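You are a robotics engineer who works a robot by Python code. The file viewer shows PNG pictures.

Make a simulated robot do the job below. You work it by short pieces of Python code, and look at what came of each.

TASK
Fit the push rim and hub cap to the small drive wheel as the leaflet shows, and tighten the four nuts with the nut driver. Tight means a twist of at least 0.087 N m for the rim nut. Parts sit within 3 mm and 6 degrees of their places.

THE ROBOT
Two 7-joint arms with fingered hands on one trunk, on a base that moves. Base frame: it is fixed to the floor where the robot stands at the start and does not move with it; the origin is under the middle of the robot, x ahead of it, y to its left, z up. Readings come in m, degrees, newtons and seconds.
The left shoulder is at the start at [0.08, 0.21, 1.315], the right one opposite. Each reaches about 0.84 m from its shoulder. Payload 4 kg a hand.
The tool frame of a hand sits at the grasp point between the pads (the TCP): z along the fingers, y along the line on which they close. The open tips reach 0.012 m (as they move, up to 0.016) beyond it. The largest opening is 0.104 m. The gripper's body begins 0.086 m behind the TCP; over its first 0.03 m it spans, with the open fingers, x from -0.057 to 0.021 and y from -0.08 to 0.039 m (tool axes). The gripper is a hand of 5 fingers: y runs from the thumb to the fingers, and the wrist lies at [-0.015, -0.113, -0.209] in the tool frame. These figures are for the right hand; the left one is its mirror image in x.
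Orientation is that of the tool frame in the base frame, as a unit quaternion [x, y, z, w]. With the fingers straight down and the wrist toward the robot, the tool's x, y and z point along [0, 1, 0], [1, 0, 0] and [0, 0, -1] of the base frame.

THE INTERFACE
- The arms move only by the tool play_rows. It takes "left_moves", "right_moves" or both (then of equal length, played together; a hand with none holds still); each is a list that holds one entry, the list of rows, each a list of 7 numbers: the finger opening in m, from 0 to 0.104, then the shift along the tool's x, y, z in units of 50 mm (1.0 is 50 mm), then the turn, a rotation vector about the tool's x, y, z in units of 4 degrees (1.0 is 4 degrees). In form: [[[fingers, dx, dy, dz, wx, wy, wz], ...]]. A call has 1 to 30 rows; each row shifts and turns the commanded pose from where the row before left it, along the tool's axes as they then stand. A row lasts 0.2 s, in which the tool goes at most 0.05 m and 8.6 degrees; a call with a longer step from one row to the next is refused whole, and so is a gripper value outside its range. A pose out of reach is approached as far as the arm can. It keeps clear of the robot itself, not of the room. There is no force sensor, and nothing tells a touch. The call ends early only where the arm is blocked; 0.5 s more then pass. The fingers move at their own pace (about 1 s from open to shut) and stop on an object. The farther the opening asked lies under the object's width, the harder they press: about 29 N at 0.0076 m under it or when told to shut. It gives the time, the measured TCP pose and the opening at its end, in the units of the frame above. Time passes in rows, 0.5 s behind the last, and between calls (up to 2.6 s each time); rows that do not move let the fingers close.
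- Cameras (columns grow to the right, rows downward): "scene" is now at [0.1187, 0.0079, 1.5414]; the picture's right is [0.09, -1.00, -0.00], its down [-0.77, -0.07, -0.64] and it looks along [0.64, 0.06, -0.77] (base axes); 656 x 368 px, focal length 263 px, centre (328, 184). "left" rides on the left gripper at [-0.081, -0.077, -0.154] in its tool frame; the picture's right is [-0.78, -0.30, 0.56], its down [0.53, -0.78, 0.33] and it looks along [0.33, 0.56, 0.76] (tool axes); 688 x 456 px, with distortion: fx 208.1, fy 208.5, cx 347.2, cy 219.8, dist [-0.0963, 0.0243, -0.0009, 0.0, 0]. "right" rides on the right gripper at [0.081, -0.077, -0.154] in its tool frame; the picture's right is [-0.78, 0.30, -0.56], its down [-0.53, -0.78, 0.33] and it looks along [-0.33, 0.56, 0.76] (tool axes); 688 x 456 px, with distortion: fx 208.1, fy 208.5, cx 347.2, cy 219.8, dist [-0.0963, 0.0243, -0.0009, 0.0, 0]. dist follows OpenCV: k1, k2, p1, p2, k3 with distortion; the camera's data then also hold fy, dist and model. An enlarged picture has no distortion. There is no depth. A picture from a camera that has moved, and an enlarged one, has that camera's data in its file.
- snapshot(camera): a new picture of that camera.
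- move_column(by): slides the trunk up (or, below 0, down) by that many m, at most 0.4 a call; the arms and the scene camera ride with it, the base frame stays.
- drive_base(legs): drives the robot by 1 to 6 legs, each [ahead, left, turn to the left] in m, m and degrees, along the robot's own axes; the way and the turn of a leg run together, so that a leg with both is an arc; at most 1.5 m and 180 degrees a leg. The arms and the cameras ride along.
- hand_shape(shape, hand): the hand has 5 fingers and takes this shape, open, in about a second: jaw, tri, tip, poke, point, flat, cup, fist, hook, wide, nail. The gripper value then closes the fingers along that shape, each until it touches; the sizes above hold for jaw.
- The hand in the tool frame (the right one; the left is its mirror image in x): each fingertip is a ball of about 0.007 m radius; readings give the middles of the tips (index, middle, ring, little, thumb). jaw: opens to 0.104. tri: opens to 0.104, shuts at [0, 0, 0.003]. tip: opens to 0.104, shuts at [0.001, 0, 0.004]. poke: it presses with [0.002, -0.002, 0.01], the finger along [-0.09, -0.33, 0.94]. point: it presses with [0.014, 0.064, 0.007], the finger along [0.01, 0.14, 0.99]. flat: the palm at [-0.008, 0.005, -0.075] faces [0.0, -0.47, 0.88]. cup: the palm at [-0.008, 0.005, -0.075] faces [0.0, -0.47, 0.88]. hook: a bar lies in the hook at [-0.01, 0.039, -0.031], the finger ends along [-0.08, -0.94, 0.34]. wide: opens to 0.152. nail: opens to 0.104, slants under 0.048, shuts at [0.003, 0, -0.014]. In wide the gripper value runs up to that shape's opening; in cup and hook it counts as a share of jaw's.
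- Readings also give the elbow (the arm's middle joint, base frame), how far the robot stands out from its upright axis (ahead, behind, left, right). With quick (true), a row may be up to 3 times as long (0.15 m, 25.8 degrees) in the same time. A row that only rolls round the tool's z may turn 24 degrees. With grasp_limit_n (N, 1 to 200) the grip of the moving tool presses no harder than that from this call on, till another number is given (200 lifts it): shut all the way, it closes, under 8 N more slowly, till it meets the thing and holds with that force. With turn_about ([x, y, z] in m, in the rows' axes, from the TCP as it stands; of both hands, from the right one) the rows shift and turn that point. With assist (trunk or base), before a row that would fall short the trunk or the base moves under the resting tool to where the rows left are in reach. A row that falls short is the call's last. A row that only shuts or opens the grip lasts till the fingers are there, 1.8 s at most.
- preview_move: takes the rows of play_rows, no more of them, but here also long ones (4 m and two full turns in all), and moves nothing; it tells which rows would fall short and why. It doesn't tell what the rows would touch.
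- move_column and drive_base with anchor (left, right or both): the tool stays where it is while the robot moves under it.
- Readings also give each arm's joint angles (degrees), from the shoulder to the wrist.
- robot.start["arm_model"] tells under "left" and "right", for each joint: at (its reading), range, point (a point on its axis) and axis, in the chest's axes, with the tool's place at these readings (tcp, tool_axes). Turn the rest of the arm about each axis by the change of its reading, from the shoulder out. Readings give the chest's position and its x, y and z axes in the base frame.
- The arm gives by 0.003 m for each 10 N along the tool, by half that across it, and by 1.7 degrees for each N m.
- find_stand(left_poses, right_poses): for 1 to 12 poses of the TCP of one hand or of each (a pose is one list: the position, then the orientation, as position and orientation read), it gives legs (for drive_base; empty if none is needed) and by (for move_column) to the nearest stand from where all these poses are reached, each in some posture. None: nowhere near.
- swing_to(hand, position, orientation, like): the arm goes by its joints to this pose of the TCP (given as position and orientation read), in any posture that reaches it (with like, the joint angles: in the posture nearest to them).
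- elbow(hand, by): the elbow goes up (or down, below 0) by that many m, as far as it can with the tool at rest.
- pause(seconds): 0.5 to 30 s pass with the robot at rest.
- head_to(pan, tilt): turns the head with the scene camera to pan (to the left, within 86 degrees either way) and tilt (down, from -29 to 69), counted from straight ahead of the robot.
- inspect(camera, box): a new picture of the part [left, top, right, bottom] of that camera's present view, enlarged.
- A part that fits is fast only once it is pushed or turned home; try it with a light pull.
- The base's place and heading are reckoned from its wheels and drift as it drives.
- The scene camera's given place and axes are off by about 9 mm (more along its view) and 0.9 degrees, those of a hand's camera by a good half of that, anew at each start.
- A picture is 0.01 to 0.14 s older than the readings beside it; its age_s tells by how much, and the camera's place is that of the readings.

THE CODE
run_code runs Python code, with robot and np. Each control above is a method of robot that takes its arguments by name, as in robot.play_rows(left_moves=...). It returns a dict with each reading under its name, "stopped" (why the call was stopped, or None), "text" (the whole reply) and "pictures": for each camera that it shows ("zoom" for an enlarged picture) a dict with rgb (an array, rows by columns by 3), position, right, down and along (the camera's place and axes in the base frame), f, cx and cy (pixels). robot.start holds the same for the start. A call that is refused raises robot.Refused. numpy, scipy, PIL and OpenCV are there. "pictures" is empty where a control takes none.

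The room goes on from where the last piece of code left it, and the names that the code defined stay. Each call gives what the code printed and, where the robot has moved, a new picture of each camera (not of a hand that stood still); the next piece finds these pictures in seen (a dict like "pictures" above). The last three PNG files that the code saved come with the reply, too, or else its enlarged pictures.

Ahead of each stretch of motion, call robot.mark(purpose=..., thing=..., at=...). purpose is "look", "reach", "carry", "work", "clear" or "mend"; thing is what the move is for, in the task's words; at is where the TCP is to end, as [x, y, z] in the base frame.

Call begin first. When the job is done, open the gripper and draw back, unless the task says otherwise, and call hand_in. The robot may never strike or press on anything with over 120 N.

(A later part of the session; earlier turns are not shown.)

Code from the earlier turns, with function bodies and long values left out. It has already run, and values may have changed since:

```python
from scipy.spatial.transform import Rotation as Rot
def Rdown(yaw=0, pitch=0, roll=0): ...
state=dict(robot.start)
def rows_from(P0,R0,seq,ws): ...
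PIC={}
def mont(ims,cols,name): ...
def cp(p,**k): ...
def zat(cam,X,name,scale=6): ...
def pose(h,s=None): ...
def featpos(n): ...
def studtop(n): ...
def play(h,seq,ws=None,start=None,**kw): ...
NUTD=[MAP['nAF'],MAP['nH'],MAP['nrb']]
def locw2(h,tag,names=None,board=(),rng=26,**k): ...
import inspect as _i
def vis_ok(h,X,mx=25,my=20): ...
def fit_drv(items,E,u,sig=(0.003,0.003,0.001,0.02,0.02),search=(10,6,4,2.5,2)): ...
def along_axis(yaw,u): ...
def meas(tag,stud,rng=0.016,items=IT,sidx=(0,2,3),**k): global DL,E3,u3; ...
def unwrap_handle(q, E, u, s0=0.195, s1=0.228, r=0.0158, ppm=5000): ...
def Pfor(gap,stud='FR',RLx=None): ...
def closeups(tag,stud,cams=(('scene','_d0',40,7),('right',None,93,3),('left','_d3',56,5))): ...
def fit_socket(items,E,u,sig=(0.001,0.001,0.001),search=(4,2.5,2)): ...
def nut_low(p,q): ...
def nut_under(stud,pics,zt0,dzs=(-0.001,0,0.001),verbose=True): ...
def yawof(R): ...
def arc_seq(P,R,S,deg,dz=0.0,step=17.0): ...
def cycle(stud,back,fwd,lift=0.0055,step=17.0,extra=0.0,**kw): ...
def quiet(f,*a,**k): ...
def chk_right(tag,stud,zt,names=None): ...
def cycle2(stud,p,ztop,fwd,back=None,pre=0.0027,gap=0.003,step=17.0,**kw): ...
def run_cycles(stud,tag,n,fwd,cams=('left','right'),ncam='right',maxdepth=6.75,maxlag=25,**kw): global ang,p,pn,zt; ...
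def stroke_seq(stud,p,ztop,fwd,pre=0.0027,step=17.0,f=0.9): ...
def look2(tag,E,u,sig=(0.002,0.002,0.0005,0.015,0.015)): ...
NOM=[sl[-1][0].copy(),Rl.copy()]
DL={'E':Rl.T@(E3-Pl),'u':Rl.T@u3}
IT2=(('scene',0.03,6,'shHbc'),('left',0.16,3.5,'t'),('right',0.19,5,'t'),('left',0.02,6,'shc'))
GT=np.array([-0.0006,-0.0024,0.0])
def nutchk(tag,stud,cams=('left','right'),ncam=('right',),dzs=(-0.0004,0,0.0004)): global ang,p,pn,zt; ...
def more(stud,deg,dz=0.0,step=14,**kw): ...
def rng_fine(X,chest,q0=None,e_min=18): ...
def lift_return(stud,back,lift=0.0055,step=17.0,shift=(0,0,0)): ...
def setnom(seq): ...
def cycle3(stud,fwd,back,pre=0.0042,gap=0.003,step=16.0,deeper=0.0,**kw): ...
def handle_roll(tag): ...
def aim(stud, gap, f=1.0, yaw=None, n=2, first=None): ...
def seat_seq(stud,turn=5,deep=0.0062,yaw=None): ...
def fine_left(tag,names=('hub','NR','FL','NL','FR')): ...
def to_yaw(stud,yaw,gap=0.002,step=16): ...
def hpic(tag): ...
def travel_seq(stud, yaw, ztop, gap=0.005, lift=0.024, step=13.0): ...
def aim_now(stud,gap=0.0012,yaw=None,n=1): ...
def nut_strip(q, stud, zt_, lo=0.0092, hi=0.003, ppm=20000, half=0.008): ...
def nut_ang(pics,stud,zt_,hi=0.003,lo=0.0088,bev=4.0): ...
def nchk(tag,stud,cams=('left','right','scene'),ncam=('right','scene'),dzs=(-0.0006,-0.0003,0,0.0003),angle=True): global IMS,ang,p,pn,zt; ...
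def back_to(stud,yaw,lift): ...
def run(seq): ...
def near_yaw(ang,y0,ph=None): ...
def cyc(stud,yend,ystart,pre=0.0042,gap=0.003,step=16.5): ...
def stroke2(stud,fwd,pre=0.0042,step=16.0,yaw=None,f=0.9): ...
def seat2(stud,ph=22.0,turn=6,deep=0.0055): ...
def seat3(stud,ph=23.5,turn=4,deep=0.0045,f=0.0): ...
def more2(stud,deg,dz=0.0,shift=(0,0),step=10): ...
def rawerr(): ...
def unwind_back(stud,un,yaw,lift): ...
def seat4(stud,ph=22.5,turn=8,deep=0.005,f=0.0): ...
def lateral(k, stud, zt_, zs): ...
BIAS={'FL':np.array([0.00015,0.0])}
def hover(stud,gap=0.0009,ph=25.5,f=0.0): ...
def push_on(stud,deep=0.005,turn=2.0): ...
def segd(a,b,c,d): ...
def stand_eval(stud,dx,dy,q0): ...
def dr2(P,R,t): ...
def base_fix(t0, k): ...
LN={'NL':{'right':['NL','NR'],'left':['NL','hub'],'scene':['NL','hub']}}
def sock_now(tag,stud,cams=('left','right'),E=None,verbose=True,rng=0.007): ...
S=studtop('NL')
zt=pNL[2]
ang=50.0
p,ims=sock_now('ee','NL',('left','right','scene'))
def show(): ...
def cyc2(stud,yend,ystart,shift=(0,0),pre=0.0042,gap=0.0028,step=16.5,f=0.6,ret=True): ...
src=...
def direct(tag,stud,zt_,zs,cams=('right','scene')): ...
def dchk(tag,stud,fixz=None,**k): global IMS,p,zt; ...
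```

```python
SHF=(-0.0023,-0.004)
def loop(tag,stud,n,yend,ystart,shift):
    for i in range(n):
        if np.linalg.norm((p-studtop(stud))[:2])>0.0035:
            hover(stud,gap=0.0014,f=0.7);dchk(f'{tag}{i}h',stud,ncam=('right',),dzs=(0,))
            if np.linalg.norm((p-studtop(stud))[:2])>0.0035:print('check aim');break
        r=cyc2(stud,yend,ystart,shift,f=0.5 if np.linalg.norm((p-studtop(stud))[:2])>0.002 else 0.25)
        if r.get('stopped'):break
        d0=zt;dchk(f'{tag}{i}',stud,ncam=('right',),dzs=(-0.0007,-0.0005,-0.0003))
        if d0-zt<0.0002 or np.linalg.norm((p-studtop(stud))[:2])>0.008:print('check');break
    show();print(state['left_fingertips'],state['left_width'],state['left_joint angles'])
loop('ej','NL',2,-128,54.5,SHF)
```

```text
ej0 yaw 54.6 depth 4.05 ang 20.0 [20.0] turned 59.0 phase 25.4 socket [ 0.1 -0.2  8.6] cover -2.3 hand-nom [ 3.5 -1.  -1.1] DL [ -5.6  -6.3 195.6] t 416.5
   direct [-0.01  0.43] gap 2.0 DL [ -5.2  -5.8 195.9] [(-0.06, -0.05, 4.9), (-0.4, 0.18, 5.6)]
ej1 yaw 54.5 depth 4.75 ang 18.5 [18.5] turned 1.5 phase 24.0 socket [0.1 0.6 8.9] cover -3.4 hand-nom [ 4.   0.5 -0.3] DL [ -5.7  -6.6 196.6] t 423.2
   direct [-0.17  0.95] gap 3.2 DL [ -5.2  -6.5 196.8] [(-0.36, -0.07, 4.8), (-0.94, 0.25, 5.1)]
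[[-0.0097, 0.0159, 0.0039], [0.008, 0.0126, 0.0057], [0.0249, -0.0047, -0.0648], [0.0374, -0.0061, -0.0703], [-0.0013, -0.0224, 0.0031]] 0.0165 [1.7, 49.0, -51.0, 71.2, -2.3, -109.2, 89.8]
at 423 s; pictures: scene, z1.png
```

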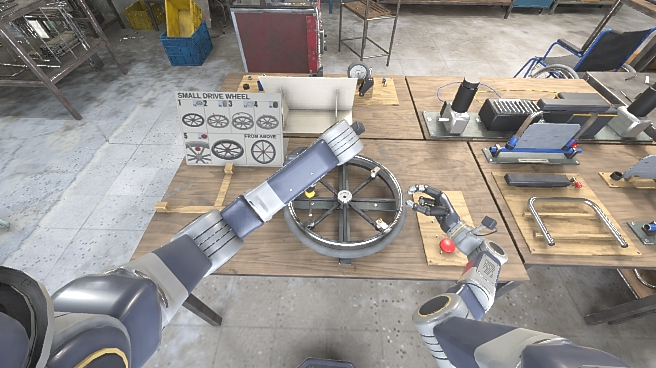

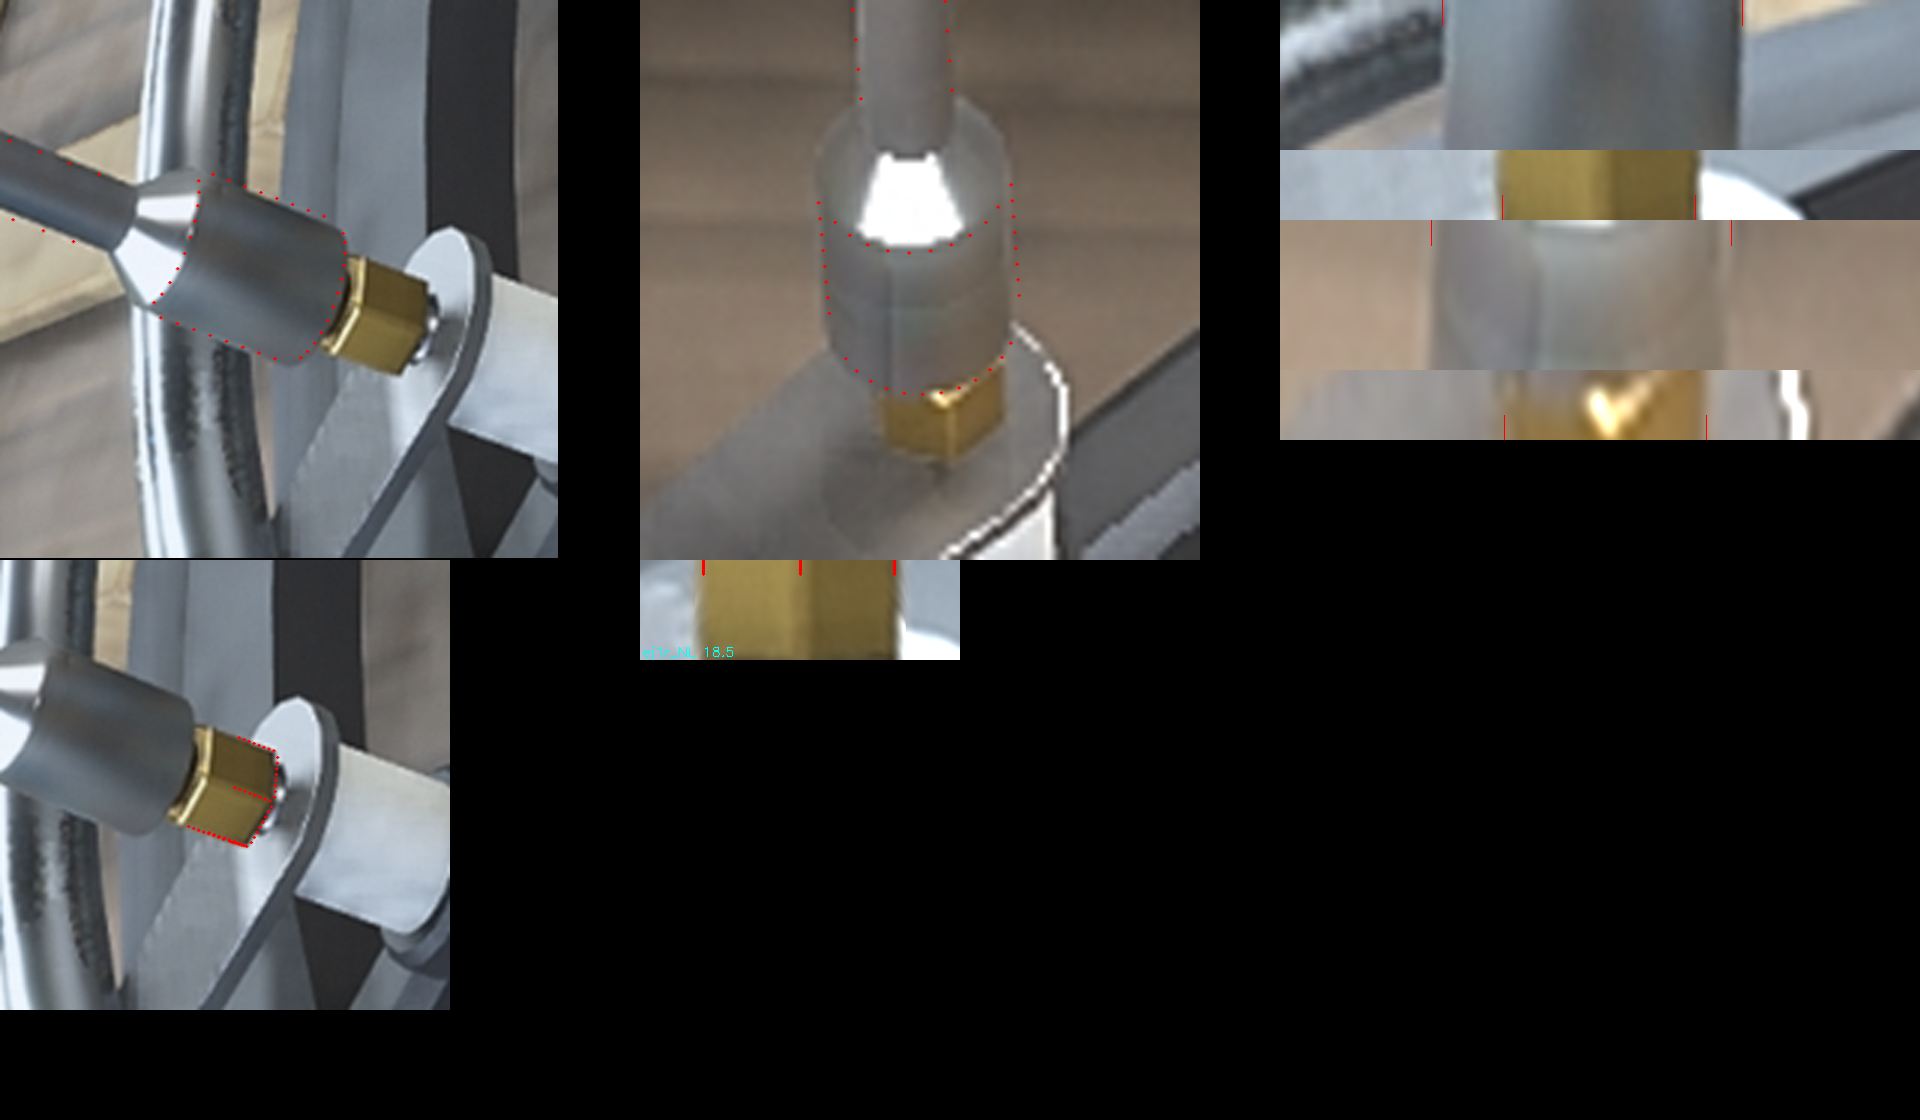

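```python
b8=hpic('ej');zat('scene',p+[0,0,0.19],'ej_hS',6)
mont([PIC['eb_hb']['rgb'],b8,PIC['ej_hS']['rgb'],PIC['ej_hR']['rgb']],2,'z1.png')
```

```text
at 423 s; pictures: z1.png
```

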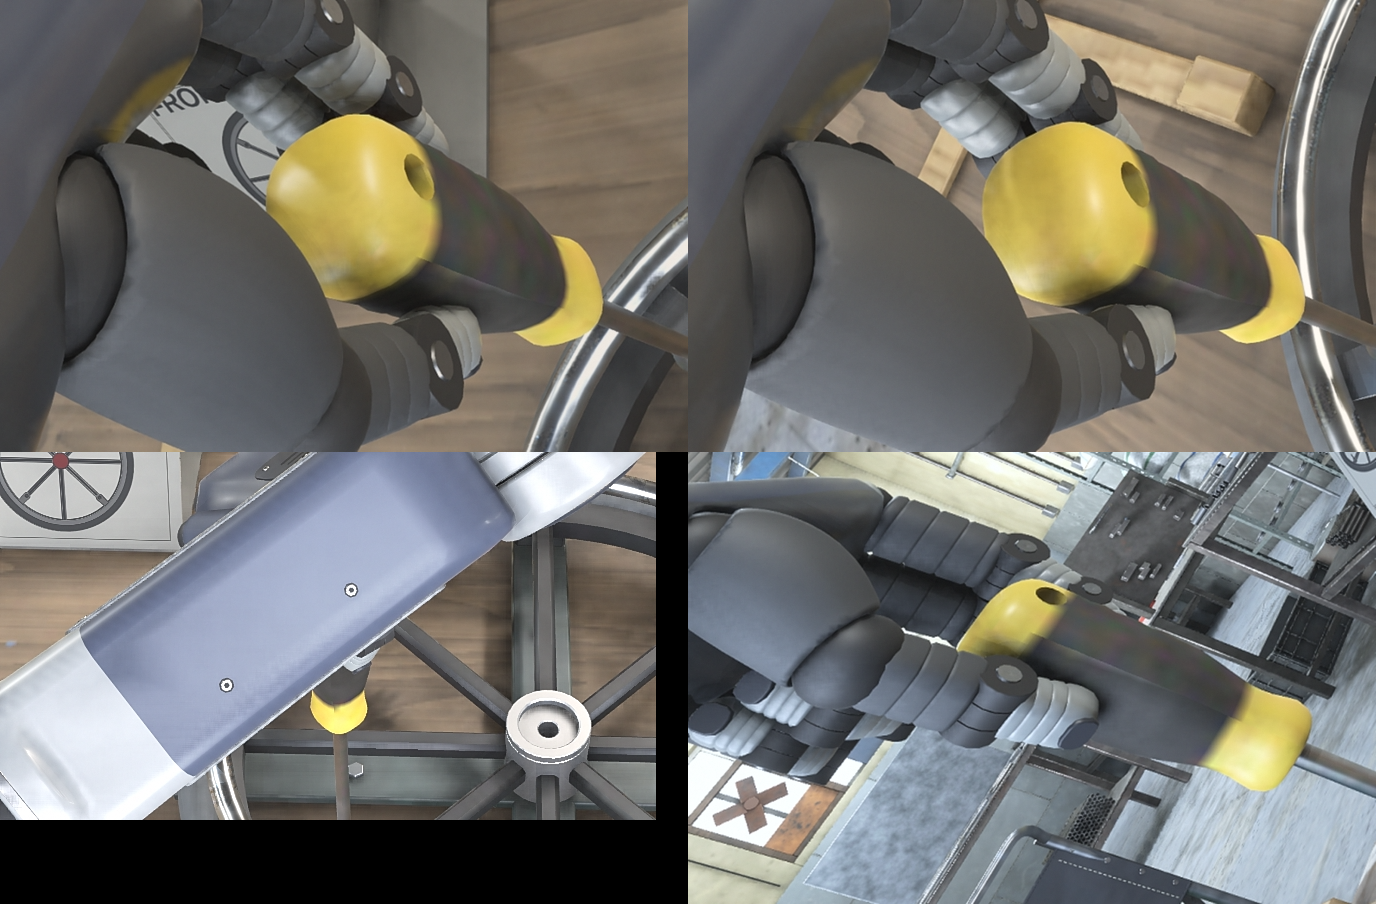

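```python
S=studtop('NL');y=near_yaw(ang,54.5,25.5);seq=stroke2('NL',y+126,0.0042,16,yaw=y,f=0.3)
n=int(np.ceil((y+126)/16))+1;fr=np.array([abs(((y-yawof(b))+90)%360-90) for a,b in seq[-n:]]);fr/=fr[-1]
seq=seq[:-n]+[(a+np.r_[SHF,0]*s-[0,0,0.004*np.clip((s-0.3)/0.5,0,1)],b) for (a,b),s in zip(seq[-n:],fr)]
run(seq)
zt-=0.0005
p_,ims=sock_now('ek','NL',('left','right','scene'));Pl,Rl=pose('left');print('cover',(zt-p_[2])*1000,'hand-nom',((Pl-NOM[0])*1000).round(1),'DL',(Rl.T@(p_-Pl)*1000).round(1),state['left_fingertips'],state['left_width'])
p=p_;b9=hpic('ek');mont(ims+[b9[:,:640],PIC['ek_hR']['rgb'][:,:640]],3,'z1.png')
```

```text
socket [-0.86 -1.03 -2.65] pred [ 3.2  2.5 -2.2] sd [0.08 0.18 0.18]
cover 7.699873008969571 hand-nom [2.1 4.  0.2] DL [ -6.5  -1.3 197.3] [[-0.0097, 0.0159, 0.0039], [0.0081, 0.0121, 0.0039], [0.0249, -0.0047, -0.0648], [0.0374, -0.0061, -0.0703], [-0.0002, -0.0216, 0.0024]] 0.0173
at 428 s; pictures: scene, left, z1.png
```

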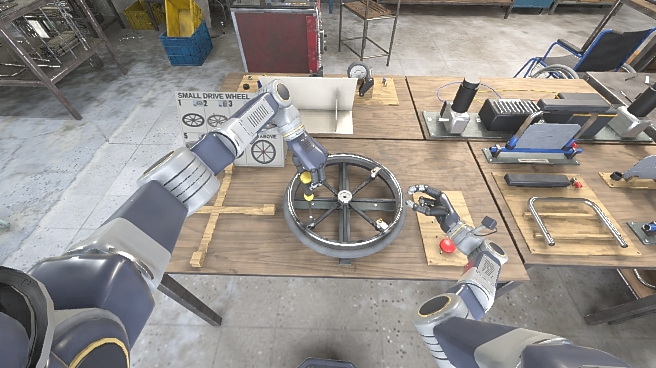

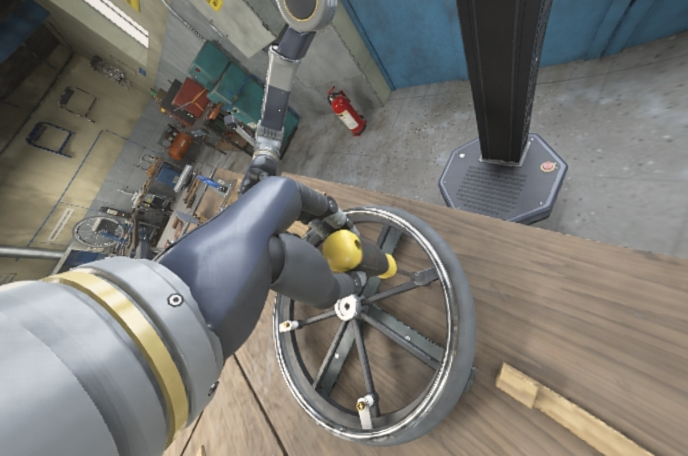

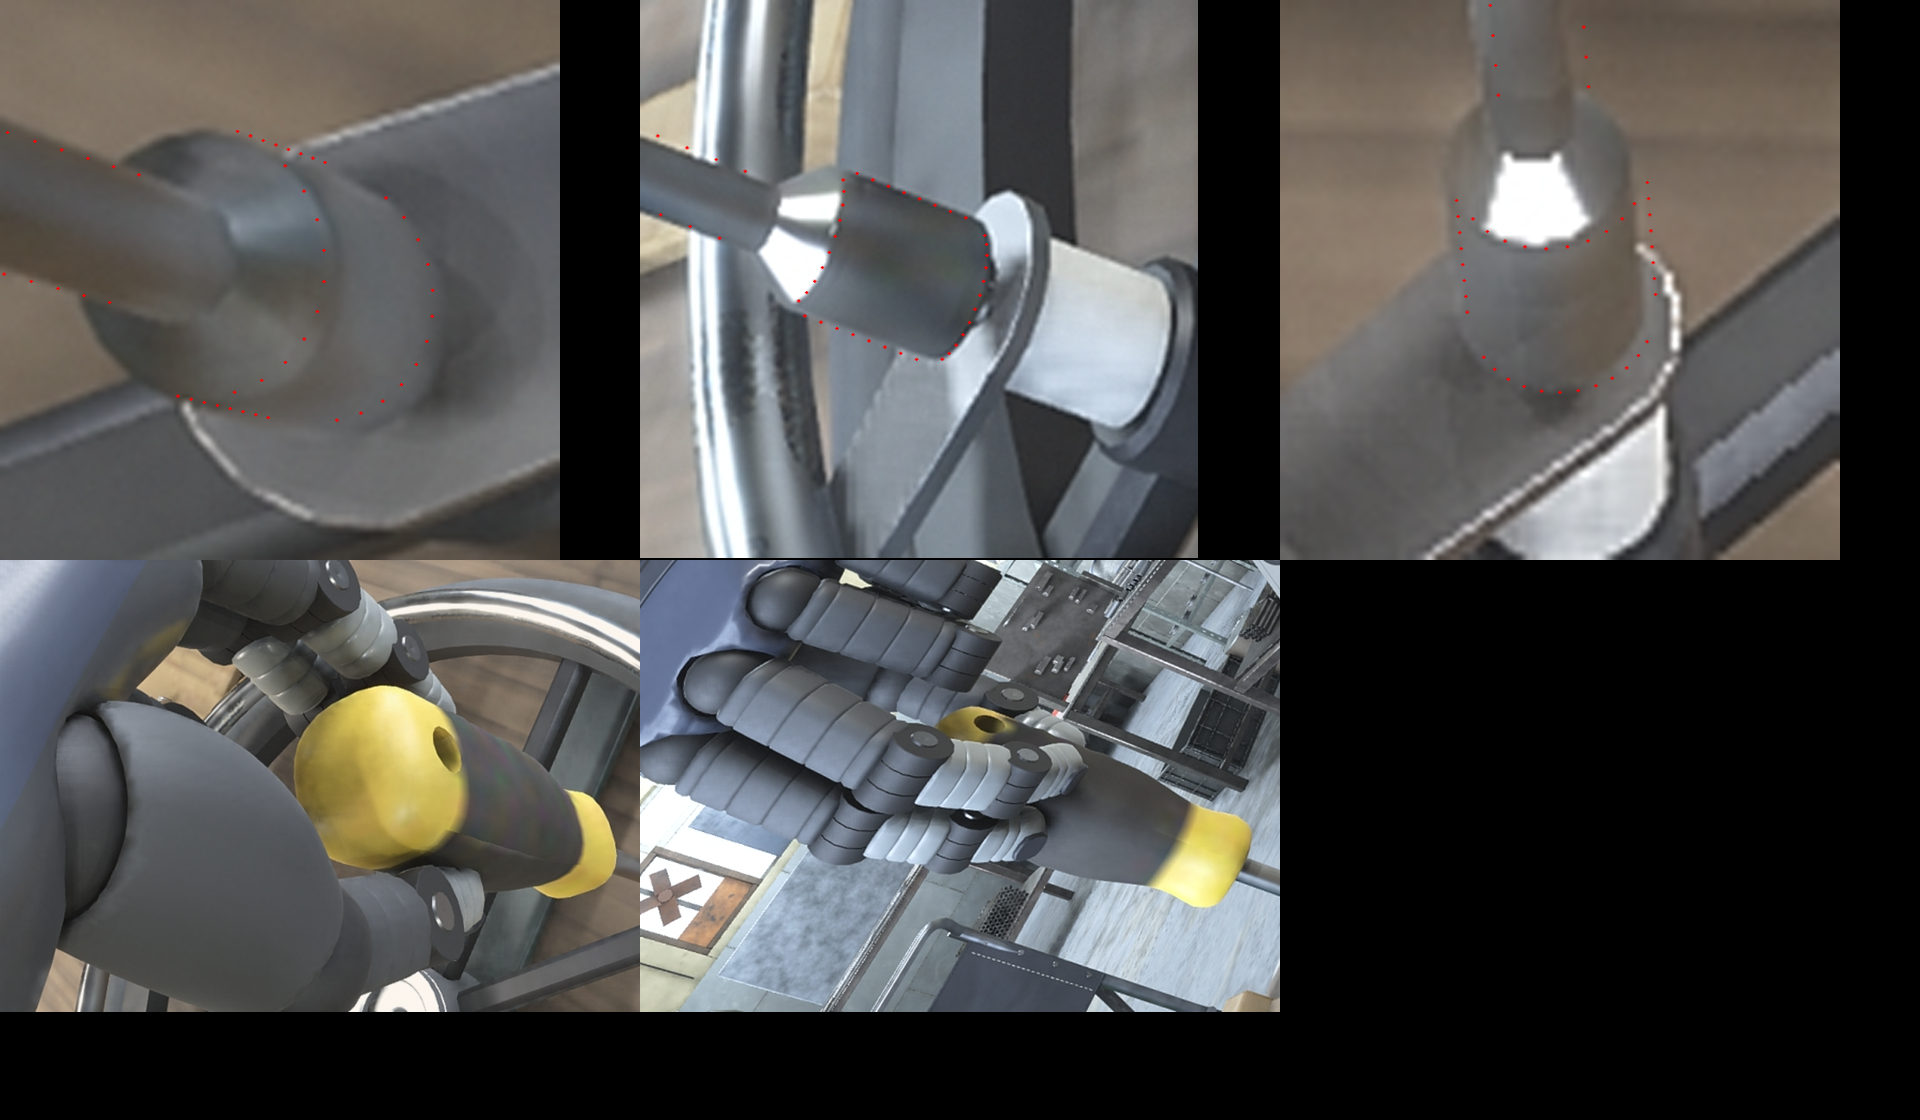

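```python
print(IT2)
def axis_fit(tag,stud,u0=None,items=None):
    S=studtop(stud);E=np.r_[S[:2],p[2]];Pl,Rl=pose('left')
    u=u0 if u0 is not None else (Pl+Rl@GT-E)/np.linalg.norm(Pl+Rl@GT-E);its=[]
    for i,(c,s,z,pa) in enumerate(items or [('right',0.075,4,'sbhH'),('scene',0.07,6,'sbhH')]):zat(c,E+s*u,f'{tag}_d{i}',z);its.append((f'{tag}_d{i}',pa))
    E3,u3,o=fit_drv(its,E,u,sig=(0.0002,0.0002,0.002,0.02,0.02),search=(12,8,5,3,2));mont(o,2,'z2.png')
    print('socket',((E3-S)*1000).round(1),'tilt deg',np.degrees(u3[:2]).round(2),'guess',np.degrees(u[:2]).round(2),'handle at tips in hand',(Rl.T@(E3+u3*(Pl[2]-E3[2])-Pl)*1000).round(1));return E3,u3
E3,u3=axis_fit('ek','NL')
```

```text
(('scene', 0.03, 6, 'shHbc'), ('left', 0.16, 3.5, 't'), ('right', 0.19, 5, 't'), ('left', 0.02, 6, 'shc'))
edgefit n 132 / 144 mad px 0.23
E [0.6316 0.215  0.9267] u [-0.0012  0.0197  0.9998] sd [0.13 0.16 0.3 ] [0.0022 0.003 ] dr [0. 0.]
socket [-0.   0.  -3.6] tilt deg [-0.07  1.13] guess [1.01 0.11] handle at tips in hand [-5.7 -3.1 -0.1]
at 428 s; pictures: z2.png
```

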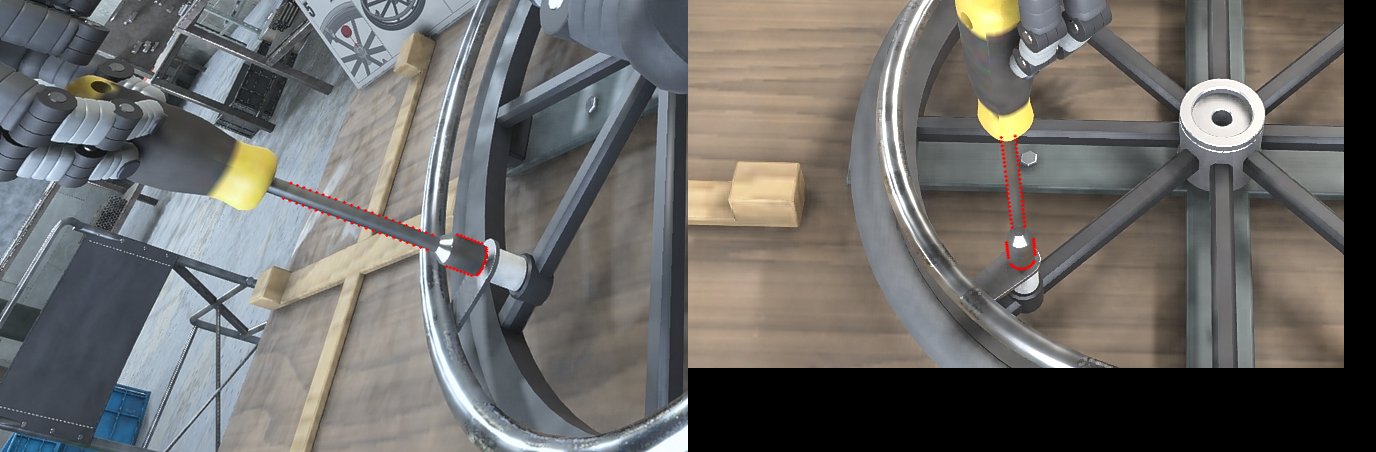

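```python
robot.mark(purpose='mend',thing='nut driver: new grip lower on the handle',at=[0.632,0.215,1.105])
P_,R_=NOM[0].copy(),NOM[1].copy();Pl,Rl=pose('left')
d=Rl@np.array([-0.003,0,0])
seq=[(P_-[0,0,0.002],R_),(P_-[0,0,0.002],R_),(P_-[0,0,0.003]+d,R_)];setnom(seq)
r=play('left',seq,[0.0,0.044,0.044],start=(P_,R_))
print(state['left_width'],state['left_fingertips'])
quiet(locw2,'right','el',['NL','NR'],rng=14,sp=0.0012,sr=0.1);quiet(locw2,'scene','el',['NL','hub']);quiet(locw2,'left','el',['NL','hub'],rng=30,sp=0.002,sr=0.2)
p=E3-[0,0,0.003];E3,u3=axis_fit('el','NL',u3);b=hpic('el');mont([PIC['elr_NL']['rgb'],b,PIC['el_hR']['rgb']],2,'z1.png')
```

```text
0.0422 [[-0.009, 0.0296, 0.0046], [0.0092, 0.0288, 0.0038], [0.0256, -0.0071, -0.0567], [0.0364, -0.0077, -0.0616], [-0.0002, -0.0307, 0.0031]]
edgefit n 125 / 144 mad px 0.25
E [0.6316 0.215  0.9185] u [-0.0013 -0.0016  1.    ] sd [0.14 0.17 0.33] [0.0022 0.0028] dr [0. 0.]
socket [ -0.    0.  -11.8] tilt deg [-0.08 -0.09] guess [-0.07  1.13] handle at tips in hand [-0.3  0.2 -0. ]
at 430 s; pictures: scene, left, z2.png, z1.png
```

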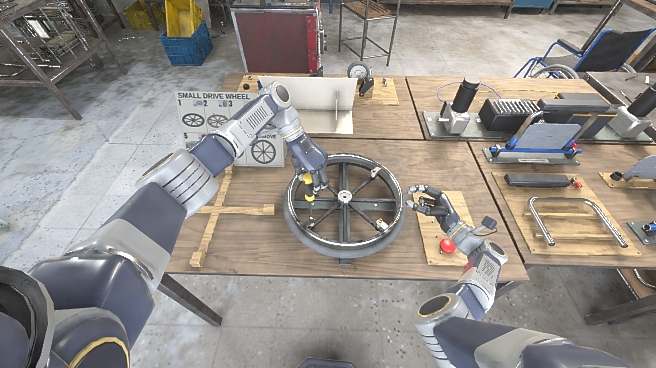

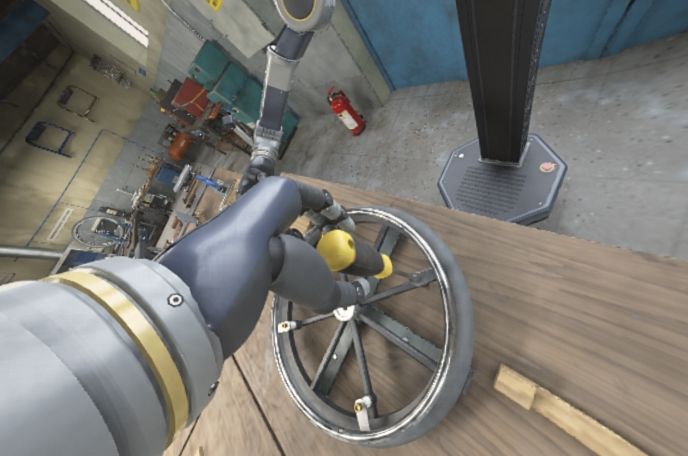

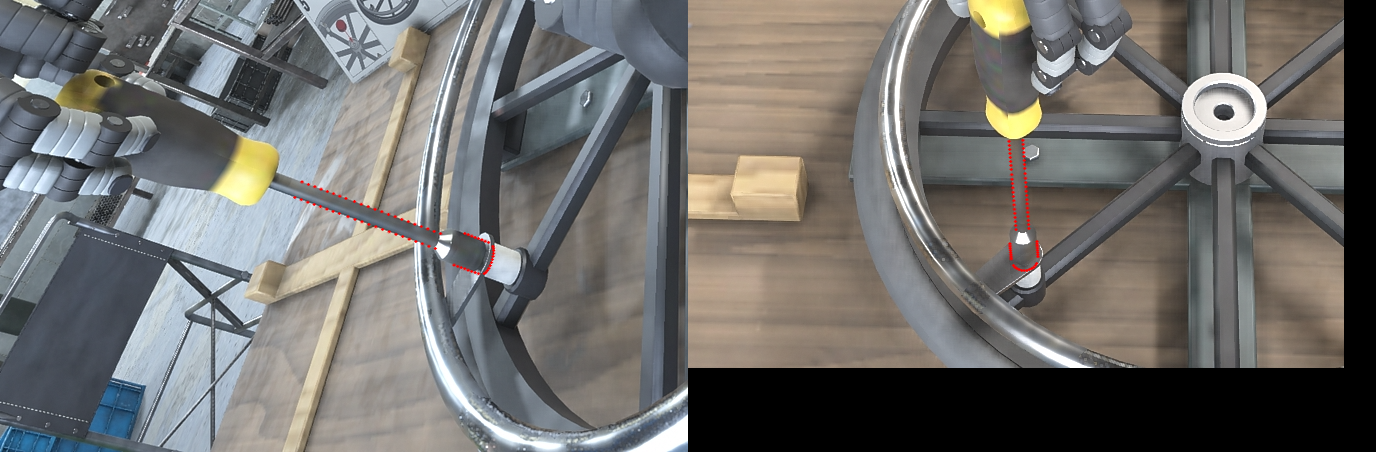

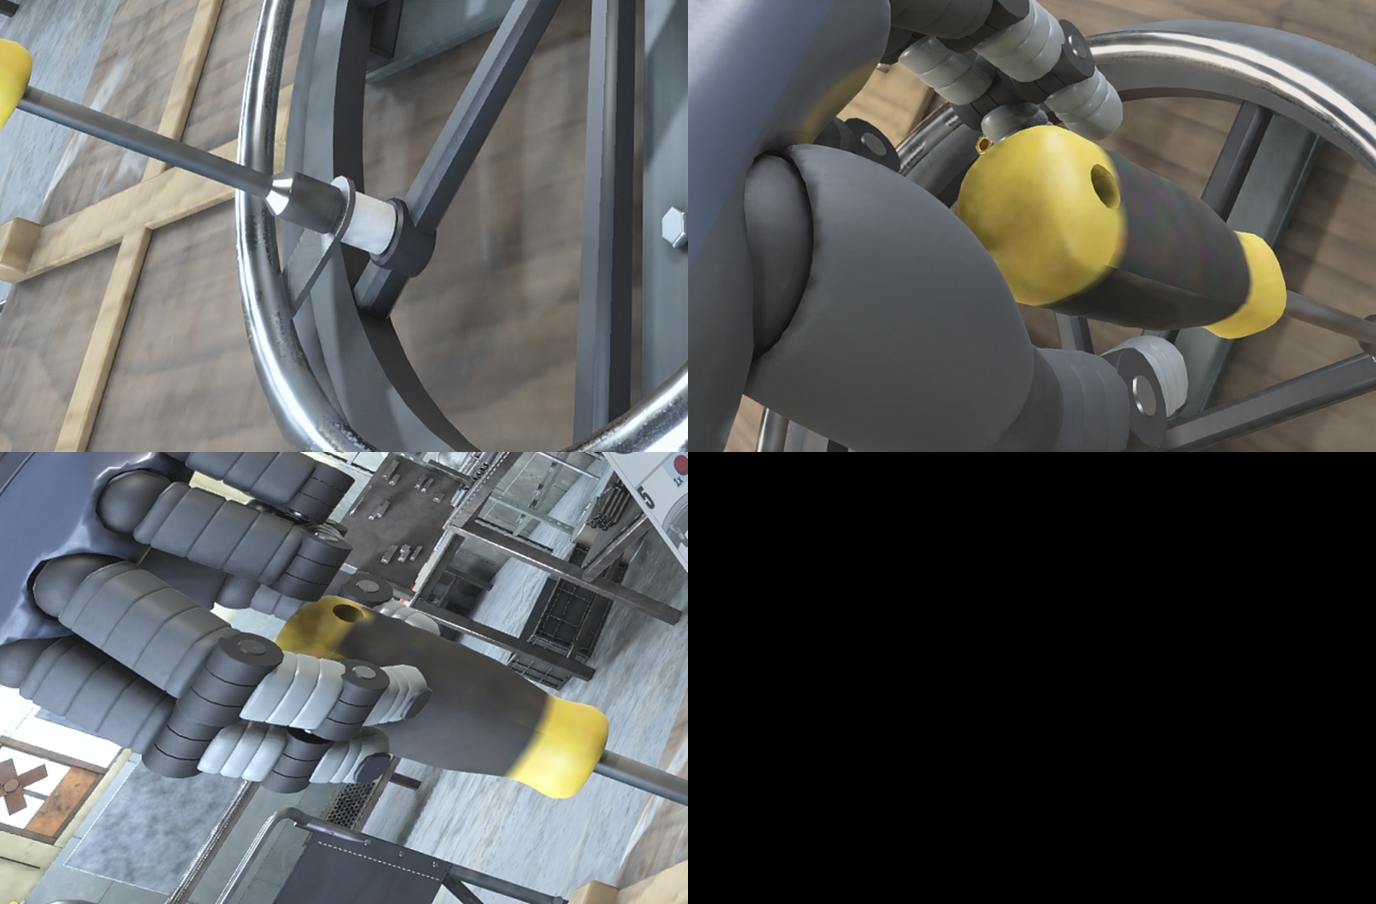

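```python
Pl,Rl=pose('left');print('e now',((Pl-NOM[0])*1000).round(1),Rot.from_matrix(Rl@NOM[1].T).as_rotvec(degrees=True).round(2),yawof(NOM[1]))
EY={54.0:np.array([0.0035,-0.0003,-0.0008]),24.0:np.array([0.002,-0.0002,-0.0007]),-126.0:Pl-NOM[0]}
ZTAB=0.923;HG=0.184;G0=np.array([0.0,-0.0015,0.0])
def ey(y):
    ks=sorted(EY);return np.array([np.interp(y,ks,[EY[k][i] for k in ks]) for i in range(3)])
def pc(stud,y,dz=0.0,g=None):
    R=Rdown(y);return (np.r_[studtop(stud)[:2],ZTAB+HG+dz]-R@(G0 if g is None else g)-ey(y),R)
def yaws(y0,y1,step):
    n=int(np.ceil(abs(y1-y0)/step))+1;w=np.ones(n);w[0]=w[-1]=0.5;return y0+(y1-y0)*np.cumsum(w)/w.sum()
def ret_seq(stud,y0,y1,step=19):
    ys=yaws(y0,y1,step);n=len(ys);P0,R0=pc(stud,y0);dP=NOM[0]-P0;dR=Rot.from_matrix(NOM[1]@R0.T).as_rotvec();seq=[]
    for i,y in enumerate(ys):
        s=(i+1)/n;P_,R_=pc(stud,y,g=G0+[-0.002*np.sin(np.pi*s),0,0]);k=max(0,1-(i+1)/4)
        seq.append((P_+np.r_[dP[:2]*k,dP[2]*(1-s)],Rot.from_rotvec(dR*k).as_matrix()@R_))
    return seq
def runw(seq,ws):
    st=(NOM[0].copy(),NOM[1].copy());setnom(seq)
    for i in range(0,len(seq),30):
        r=play('left',seq[i:i+30],ws[i:i+30],start=st if i==0 else seq[i-1],quick=True)
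        if r.get('stopped'):break
    return r
seq=ret_seq('NL',-126,54);seq=[(NOM[0].copy(),NOM[1].copy())]+seq
test=seq+[pc('NL',y) for y in yaws(54,-128,18)]
r=robot.preview_move(left_moves=[rows_from(NOM[0],NOM[1],test,[0.055]*len(test))]);print(r['text'][:200])
runw(seq,[0.056]*(len(seq)-1)+[0.046])
def loc_all(tag,stud):
    for c in ('left','right','scene'):
        names=[n for n in LN[stud][c] if n==stud or vis_ok(c,featpos(n),45,25)]
        quiet(locw2,c,tag,names,**({'left':dict(rng=30,sp=0.002,sr=0.2),'right':dict(rng=14,sp=0.0012,sr=0.1),'scene':{}}[c]))
    Pl,Rl=pose('left');print(tag,'yaw',round(yawof(Rl),1),'e',((Pl-NOM[0])*1000).round(1),'tilt',np.degrees(Rl[:2,2]).round(2),'axis in hand',(Rl.T@(np.r_[studtop(stud)[:2],Pl[2]]-Pl)*1000).round(1),'h',round((Pl[2]-ZTAB)*1000,1),'w',state['left_width'],[state['left_fingertips'][i] for i in(0,1,4)],'t',state['t'])
loc_all('em','NL');p=np.r_[S[:2],ZTAB];E3,u3=axis_fit('em','NL',np.array([0,0,1.]));b=hpic('em');mont([b,PIC['em_hR']['rgb']],2,'z1.png')
```

```text
e now [ 2.   3.8 -0.1] [ 0.34  0.13 -0.07] -125.8189411460245
every row is in reach
left fingertips at the last pose, as now bent (base frame): [[0.607, 0.192, 1.101], [0.621, 0.181, 1.102], [0.656, 0.199, 1.162], [0.665, 0.193, 1.168], [0.651, 0.234, 1.103]]
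em yaw 53.9 e [ 3.3  1.9 -0.9] tilt [-0.35 -0.07] axis in hand [-1.4 -3.1  0. ] h 183.9 w 0.0454 [[-0.0082, 0.03, 0.0037], [0.009, 0.0303, 0.0043], [-0.0002, -0.0307, 0.0031]] t 433.7
edgefit n 122 / 144 mad px 0.25
E [0.6316 0.215  0.9185] u [-0.0012 -0.0014  1.    ] sd [0.14 0.17 0.32] [0.0022 0.0028] dr [0. 0.]
socket [ -0.    0.  -11.8] tilt deg [-0.07 -0.08] guess [0. 0.] handle at tips in hand [-1.3 -3.5  0. ]
at 434 s; pictures: scene, left, z2.png, z1.png
```

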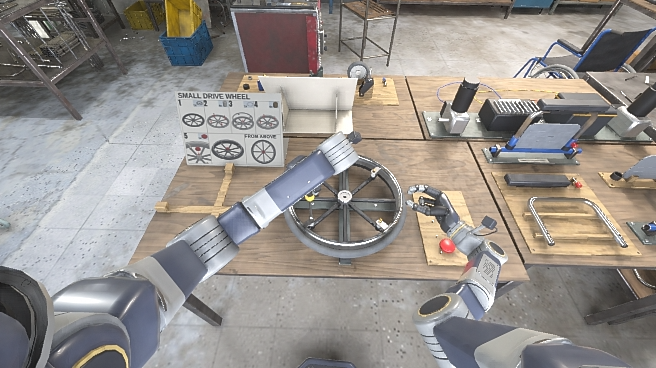

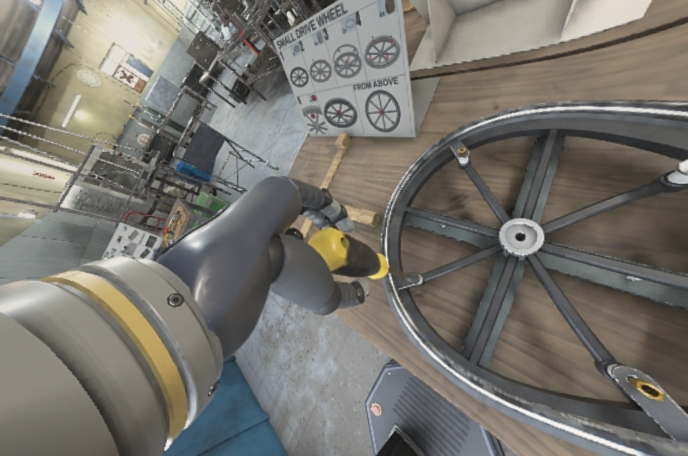

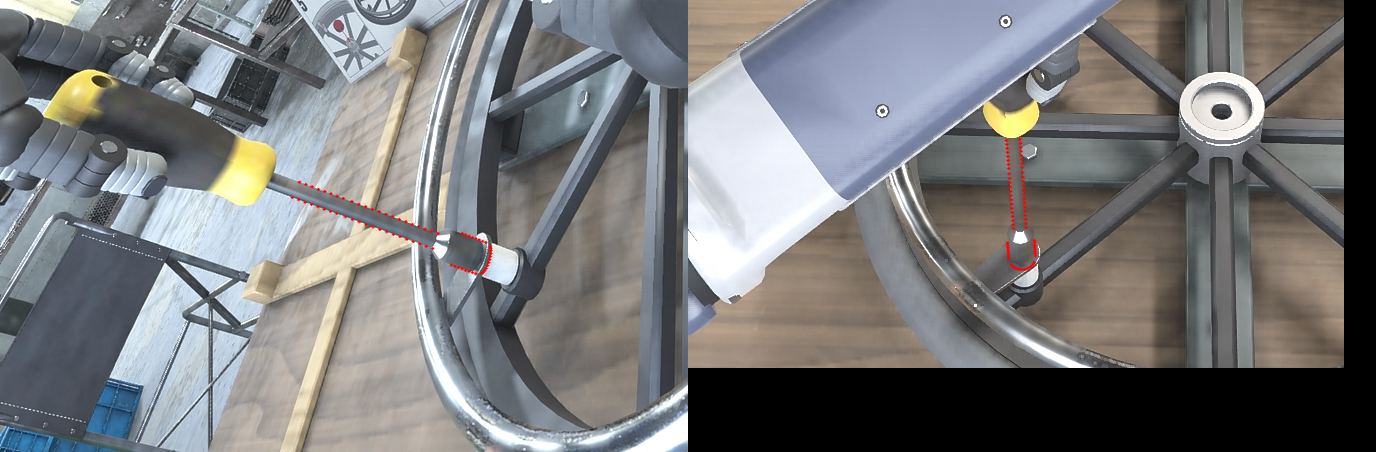

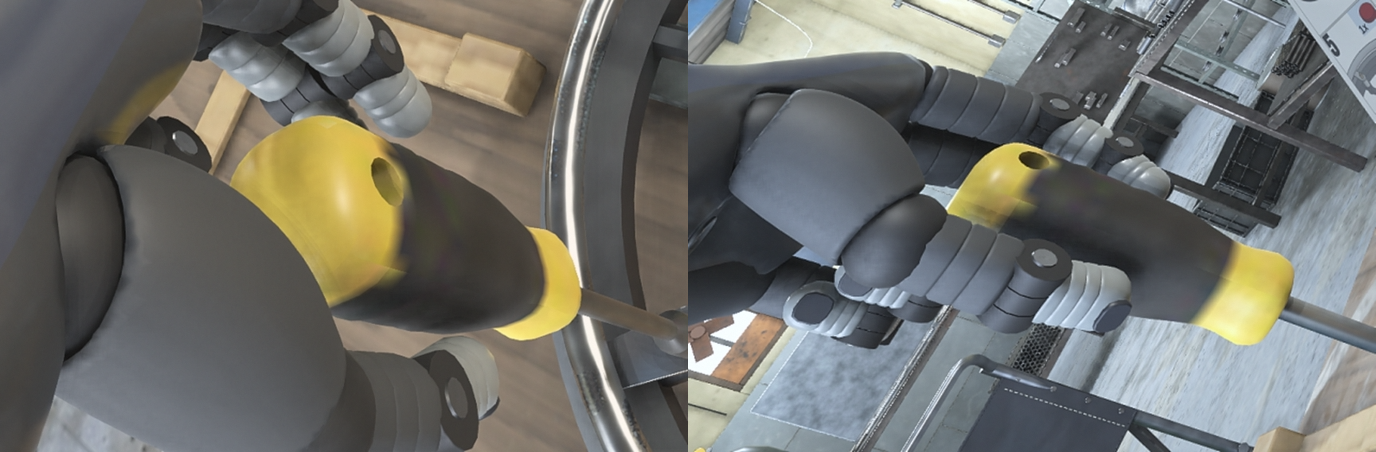

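```python
EY[54.0]=np.array([0.0033,0.0015,-0.0009]);EY[24.0]=np.array([0.002,0.0012,-0.0007])
robot.mark(purpose='work',thing='rim nut (near left) with the nut driver',at=[0.632,0.215,1.107])
def fwd_seq(stud,y0,y1,step=18):
    seq=[pc(stud,y0),pc(stud,y0)];ws=[0.04,0.0]
    for i,y in enumerate(yaws(y0,y1,step)):seq.append(pc(stud,y,dz=0.0008*min(1,(i+1)/2)));ws.append(0.0)
    return seq,ws
seq,ws=fwd_seq('NL',54,-126);runw(seq,ws)
loc_all('en','NL');E3,u3=axis_fit('en','NL',np.array([0,0,1.]));b=hpic('en');mont([b,PIC['en_hR']['rgb'],PIC['enr_NL']['rgb']],2,'z1.png');print(state['left_joint angles'])
```

```text
en yaw -126.0 e [ 1.8  4.8 -0.2] tilt [-0.2   0.45] axis in hand [ 0.8 -0.8 -0. ] h 184.8 w 0.0246 [[-0.0088, 0.0187, 0.0043], [0.0075, 0.0165, 0.0034], [-0.0009, -0.0214, 0.0026]] t 437.9
edgefit n 125 / 144 mad px 0.25
E [0.6317 0.215  0.9185] u [-0.0109  0.0008  0.9999] sd [0.14 0.17 0.32] [0.0022 0.0028] dr [0. 0.]
socket [  0.    0.  -11.8] tilt deg [-0.62  0.05] guess [0. 0.] handle at tips in hand [-1.   0.2  0. ]
[7.5, 69.3, -61.8, 24.4, 90.3, -96.5, -112.6]
at 438 s; pictures: scene, left, z2.png, z1.png
```

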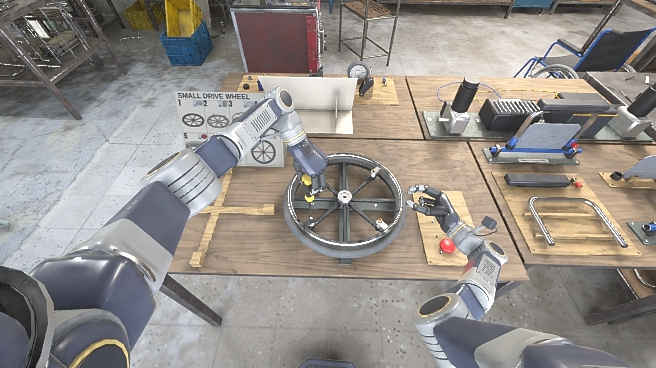

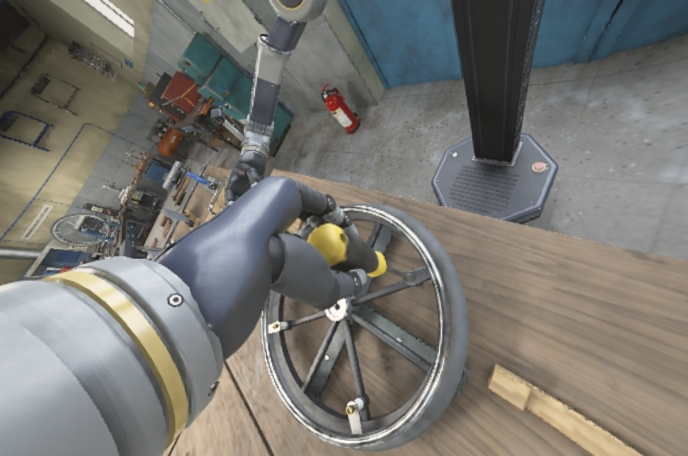

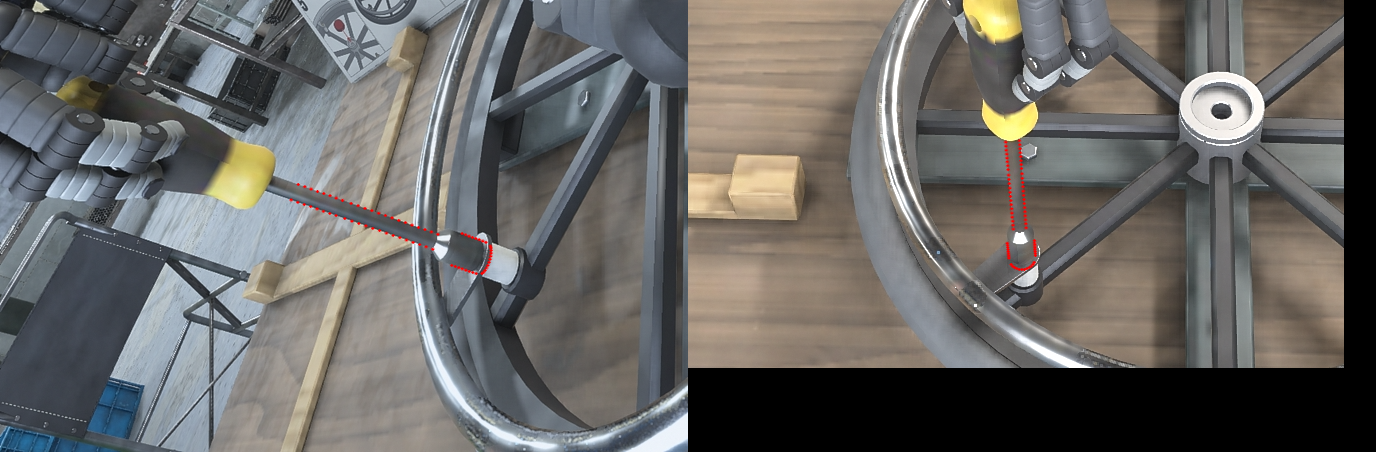

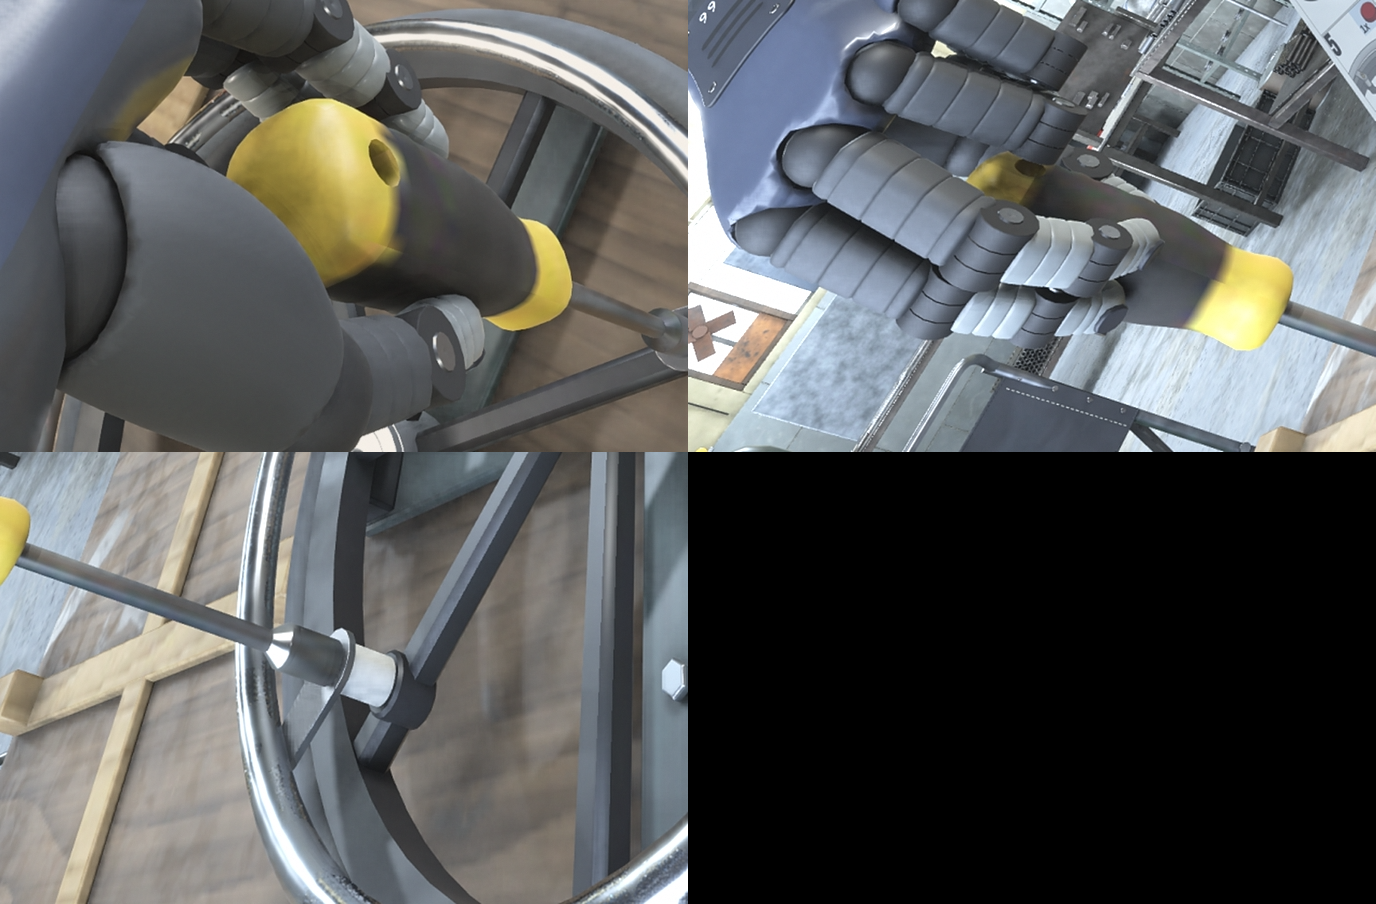

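```python
EY[-126.0]=np.array([0.002,0.0044,-0.0002])
def cycle_rg(stud,y0,y1,un=0.0,y1new=None):
    # from the end of a stroke: (unwind,) open, turn back, close, stroke
    seq=[];ws=[];st=(NOM[0].copy(),NOM[1].copy());yc=yawof(NOM[1]);yc+=360*round((y1-yc)/360)
    if un:
        for y in yaws(yc,yc+un,12):seq.append(pc(stud,y,dz=0.0003));ws.append(0.0)
        setnom(seq)
    seq.append((NOM[0].copy(),NOM[1].copy()));ws.append(0.056)
    rt=ret_seq(stud,yc+un,y0);seq+=rt;ws+=[0.056]*(len(rt)-2)+[0.05,0.042];NOM[0],NOM[1]=st
    a,b=fwd_seq(stud,y0,y1 if y1new is None else y1new);seq+=a[1:];ws+=b[1:]
    return runw(seq,ws)
for i in range(3):
    r=cycle_rg('NL',54,-126)
    if r.get('stopped'):break
    loc_all(f'eo{i}','NL')
    if state['left_fingertips'][4][0]<-0.003 or not 0.02<state['left_width']<0.03:print('check');break
b=hpic('eo');zat('right',S+[0,0,0.06],'eo_c',4);mont([PIC['en_hb']['rgb'],b,PIC['eo_hR']['rgb'],PIC['eo_c']['rgb']],2,'z1.png');print(state['left_joint angles'])
```

```text
eo0 yaw -126.1 e [ 2.1  3.6 -0.7] tilt [-0.1   0.27] axis in hand [-0.6 -2.1  0. ] h 184.3 w 0.0222 [[-0.0076, 0.0172, 0.0037], [0.0089, 0.0158, 0.0039], [-0.0001, -0.0228, 0.0029]] t 444.8
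eo1 yaw -125.9 e [ 1.9  4.8 -0.6] tilt [-0.36  0.2 ] axis in hand [ 0.4 -1.2 -0. ] h 184.4 w 0.0255 [[-0.0089, 0.0186, 0.004], [0.0089, 0.0175, 0.0037], [-0.0005, -0.0218, 0.0036]] t 451.9
eo2 yaw -126.0 e [ 2.   3.9 -0.1] tilt [-0.42  0.15] axis in hand [-0.3 -1.9 -0. ] h 184.9 w 0.0261 [[-0.0089, 0.0186, 0.004], [0.0088, 0.0176, 0.0043], [0.0003, -0.0228, 0.003]] t 458.8
[8.0, 70.4, -67.9, 24.0, 96.6, -95.3, -112.9]
at 459 s; pictures: scene, z1.png
```

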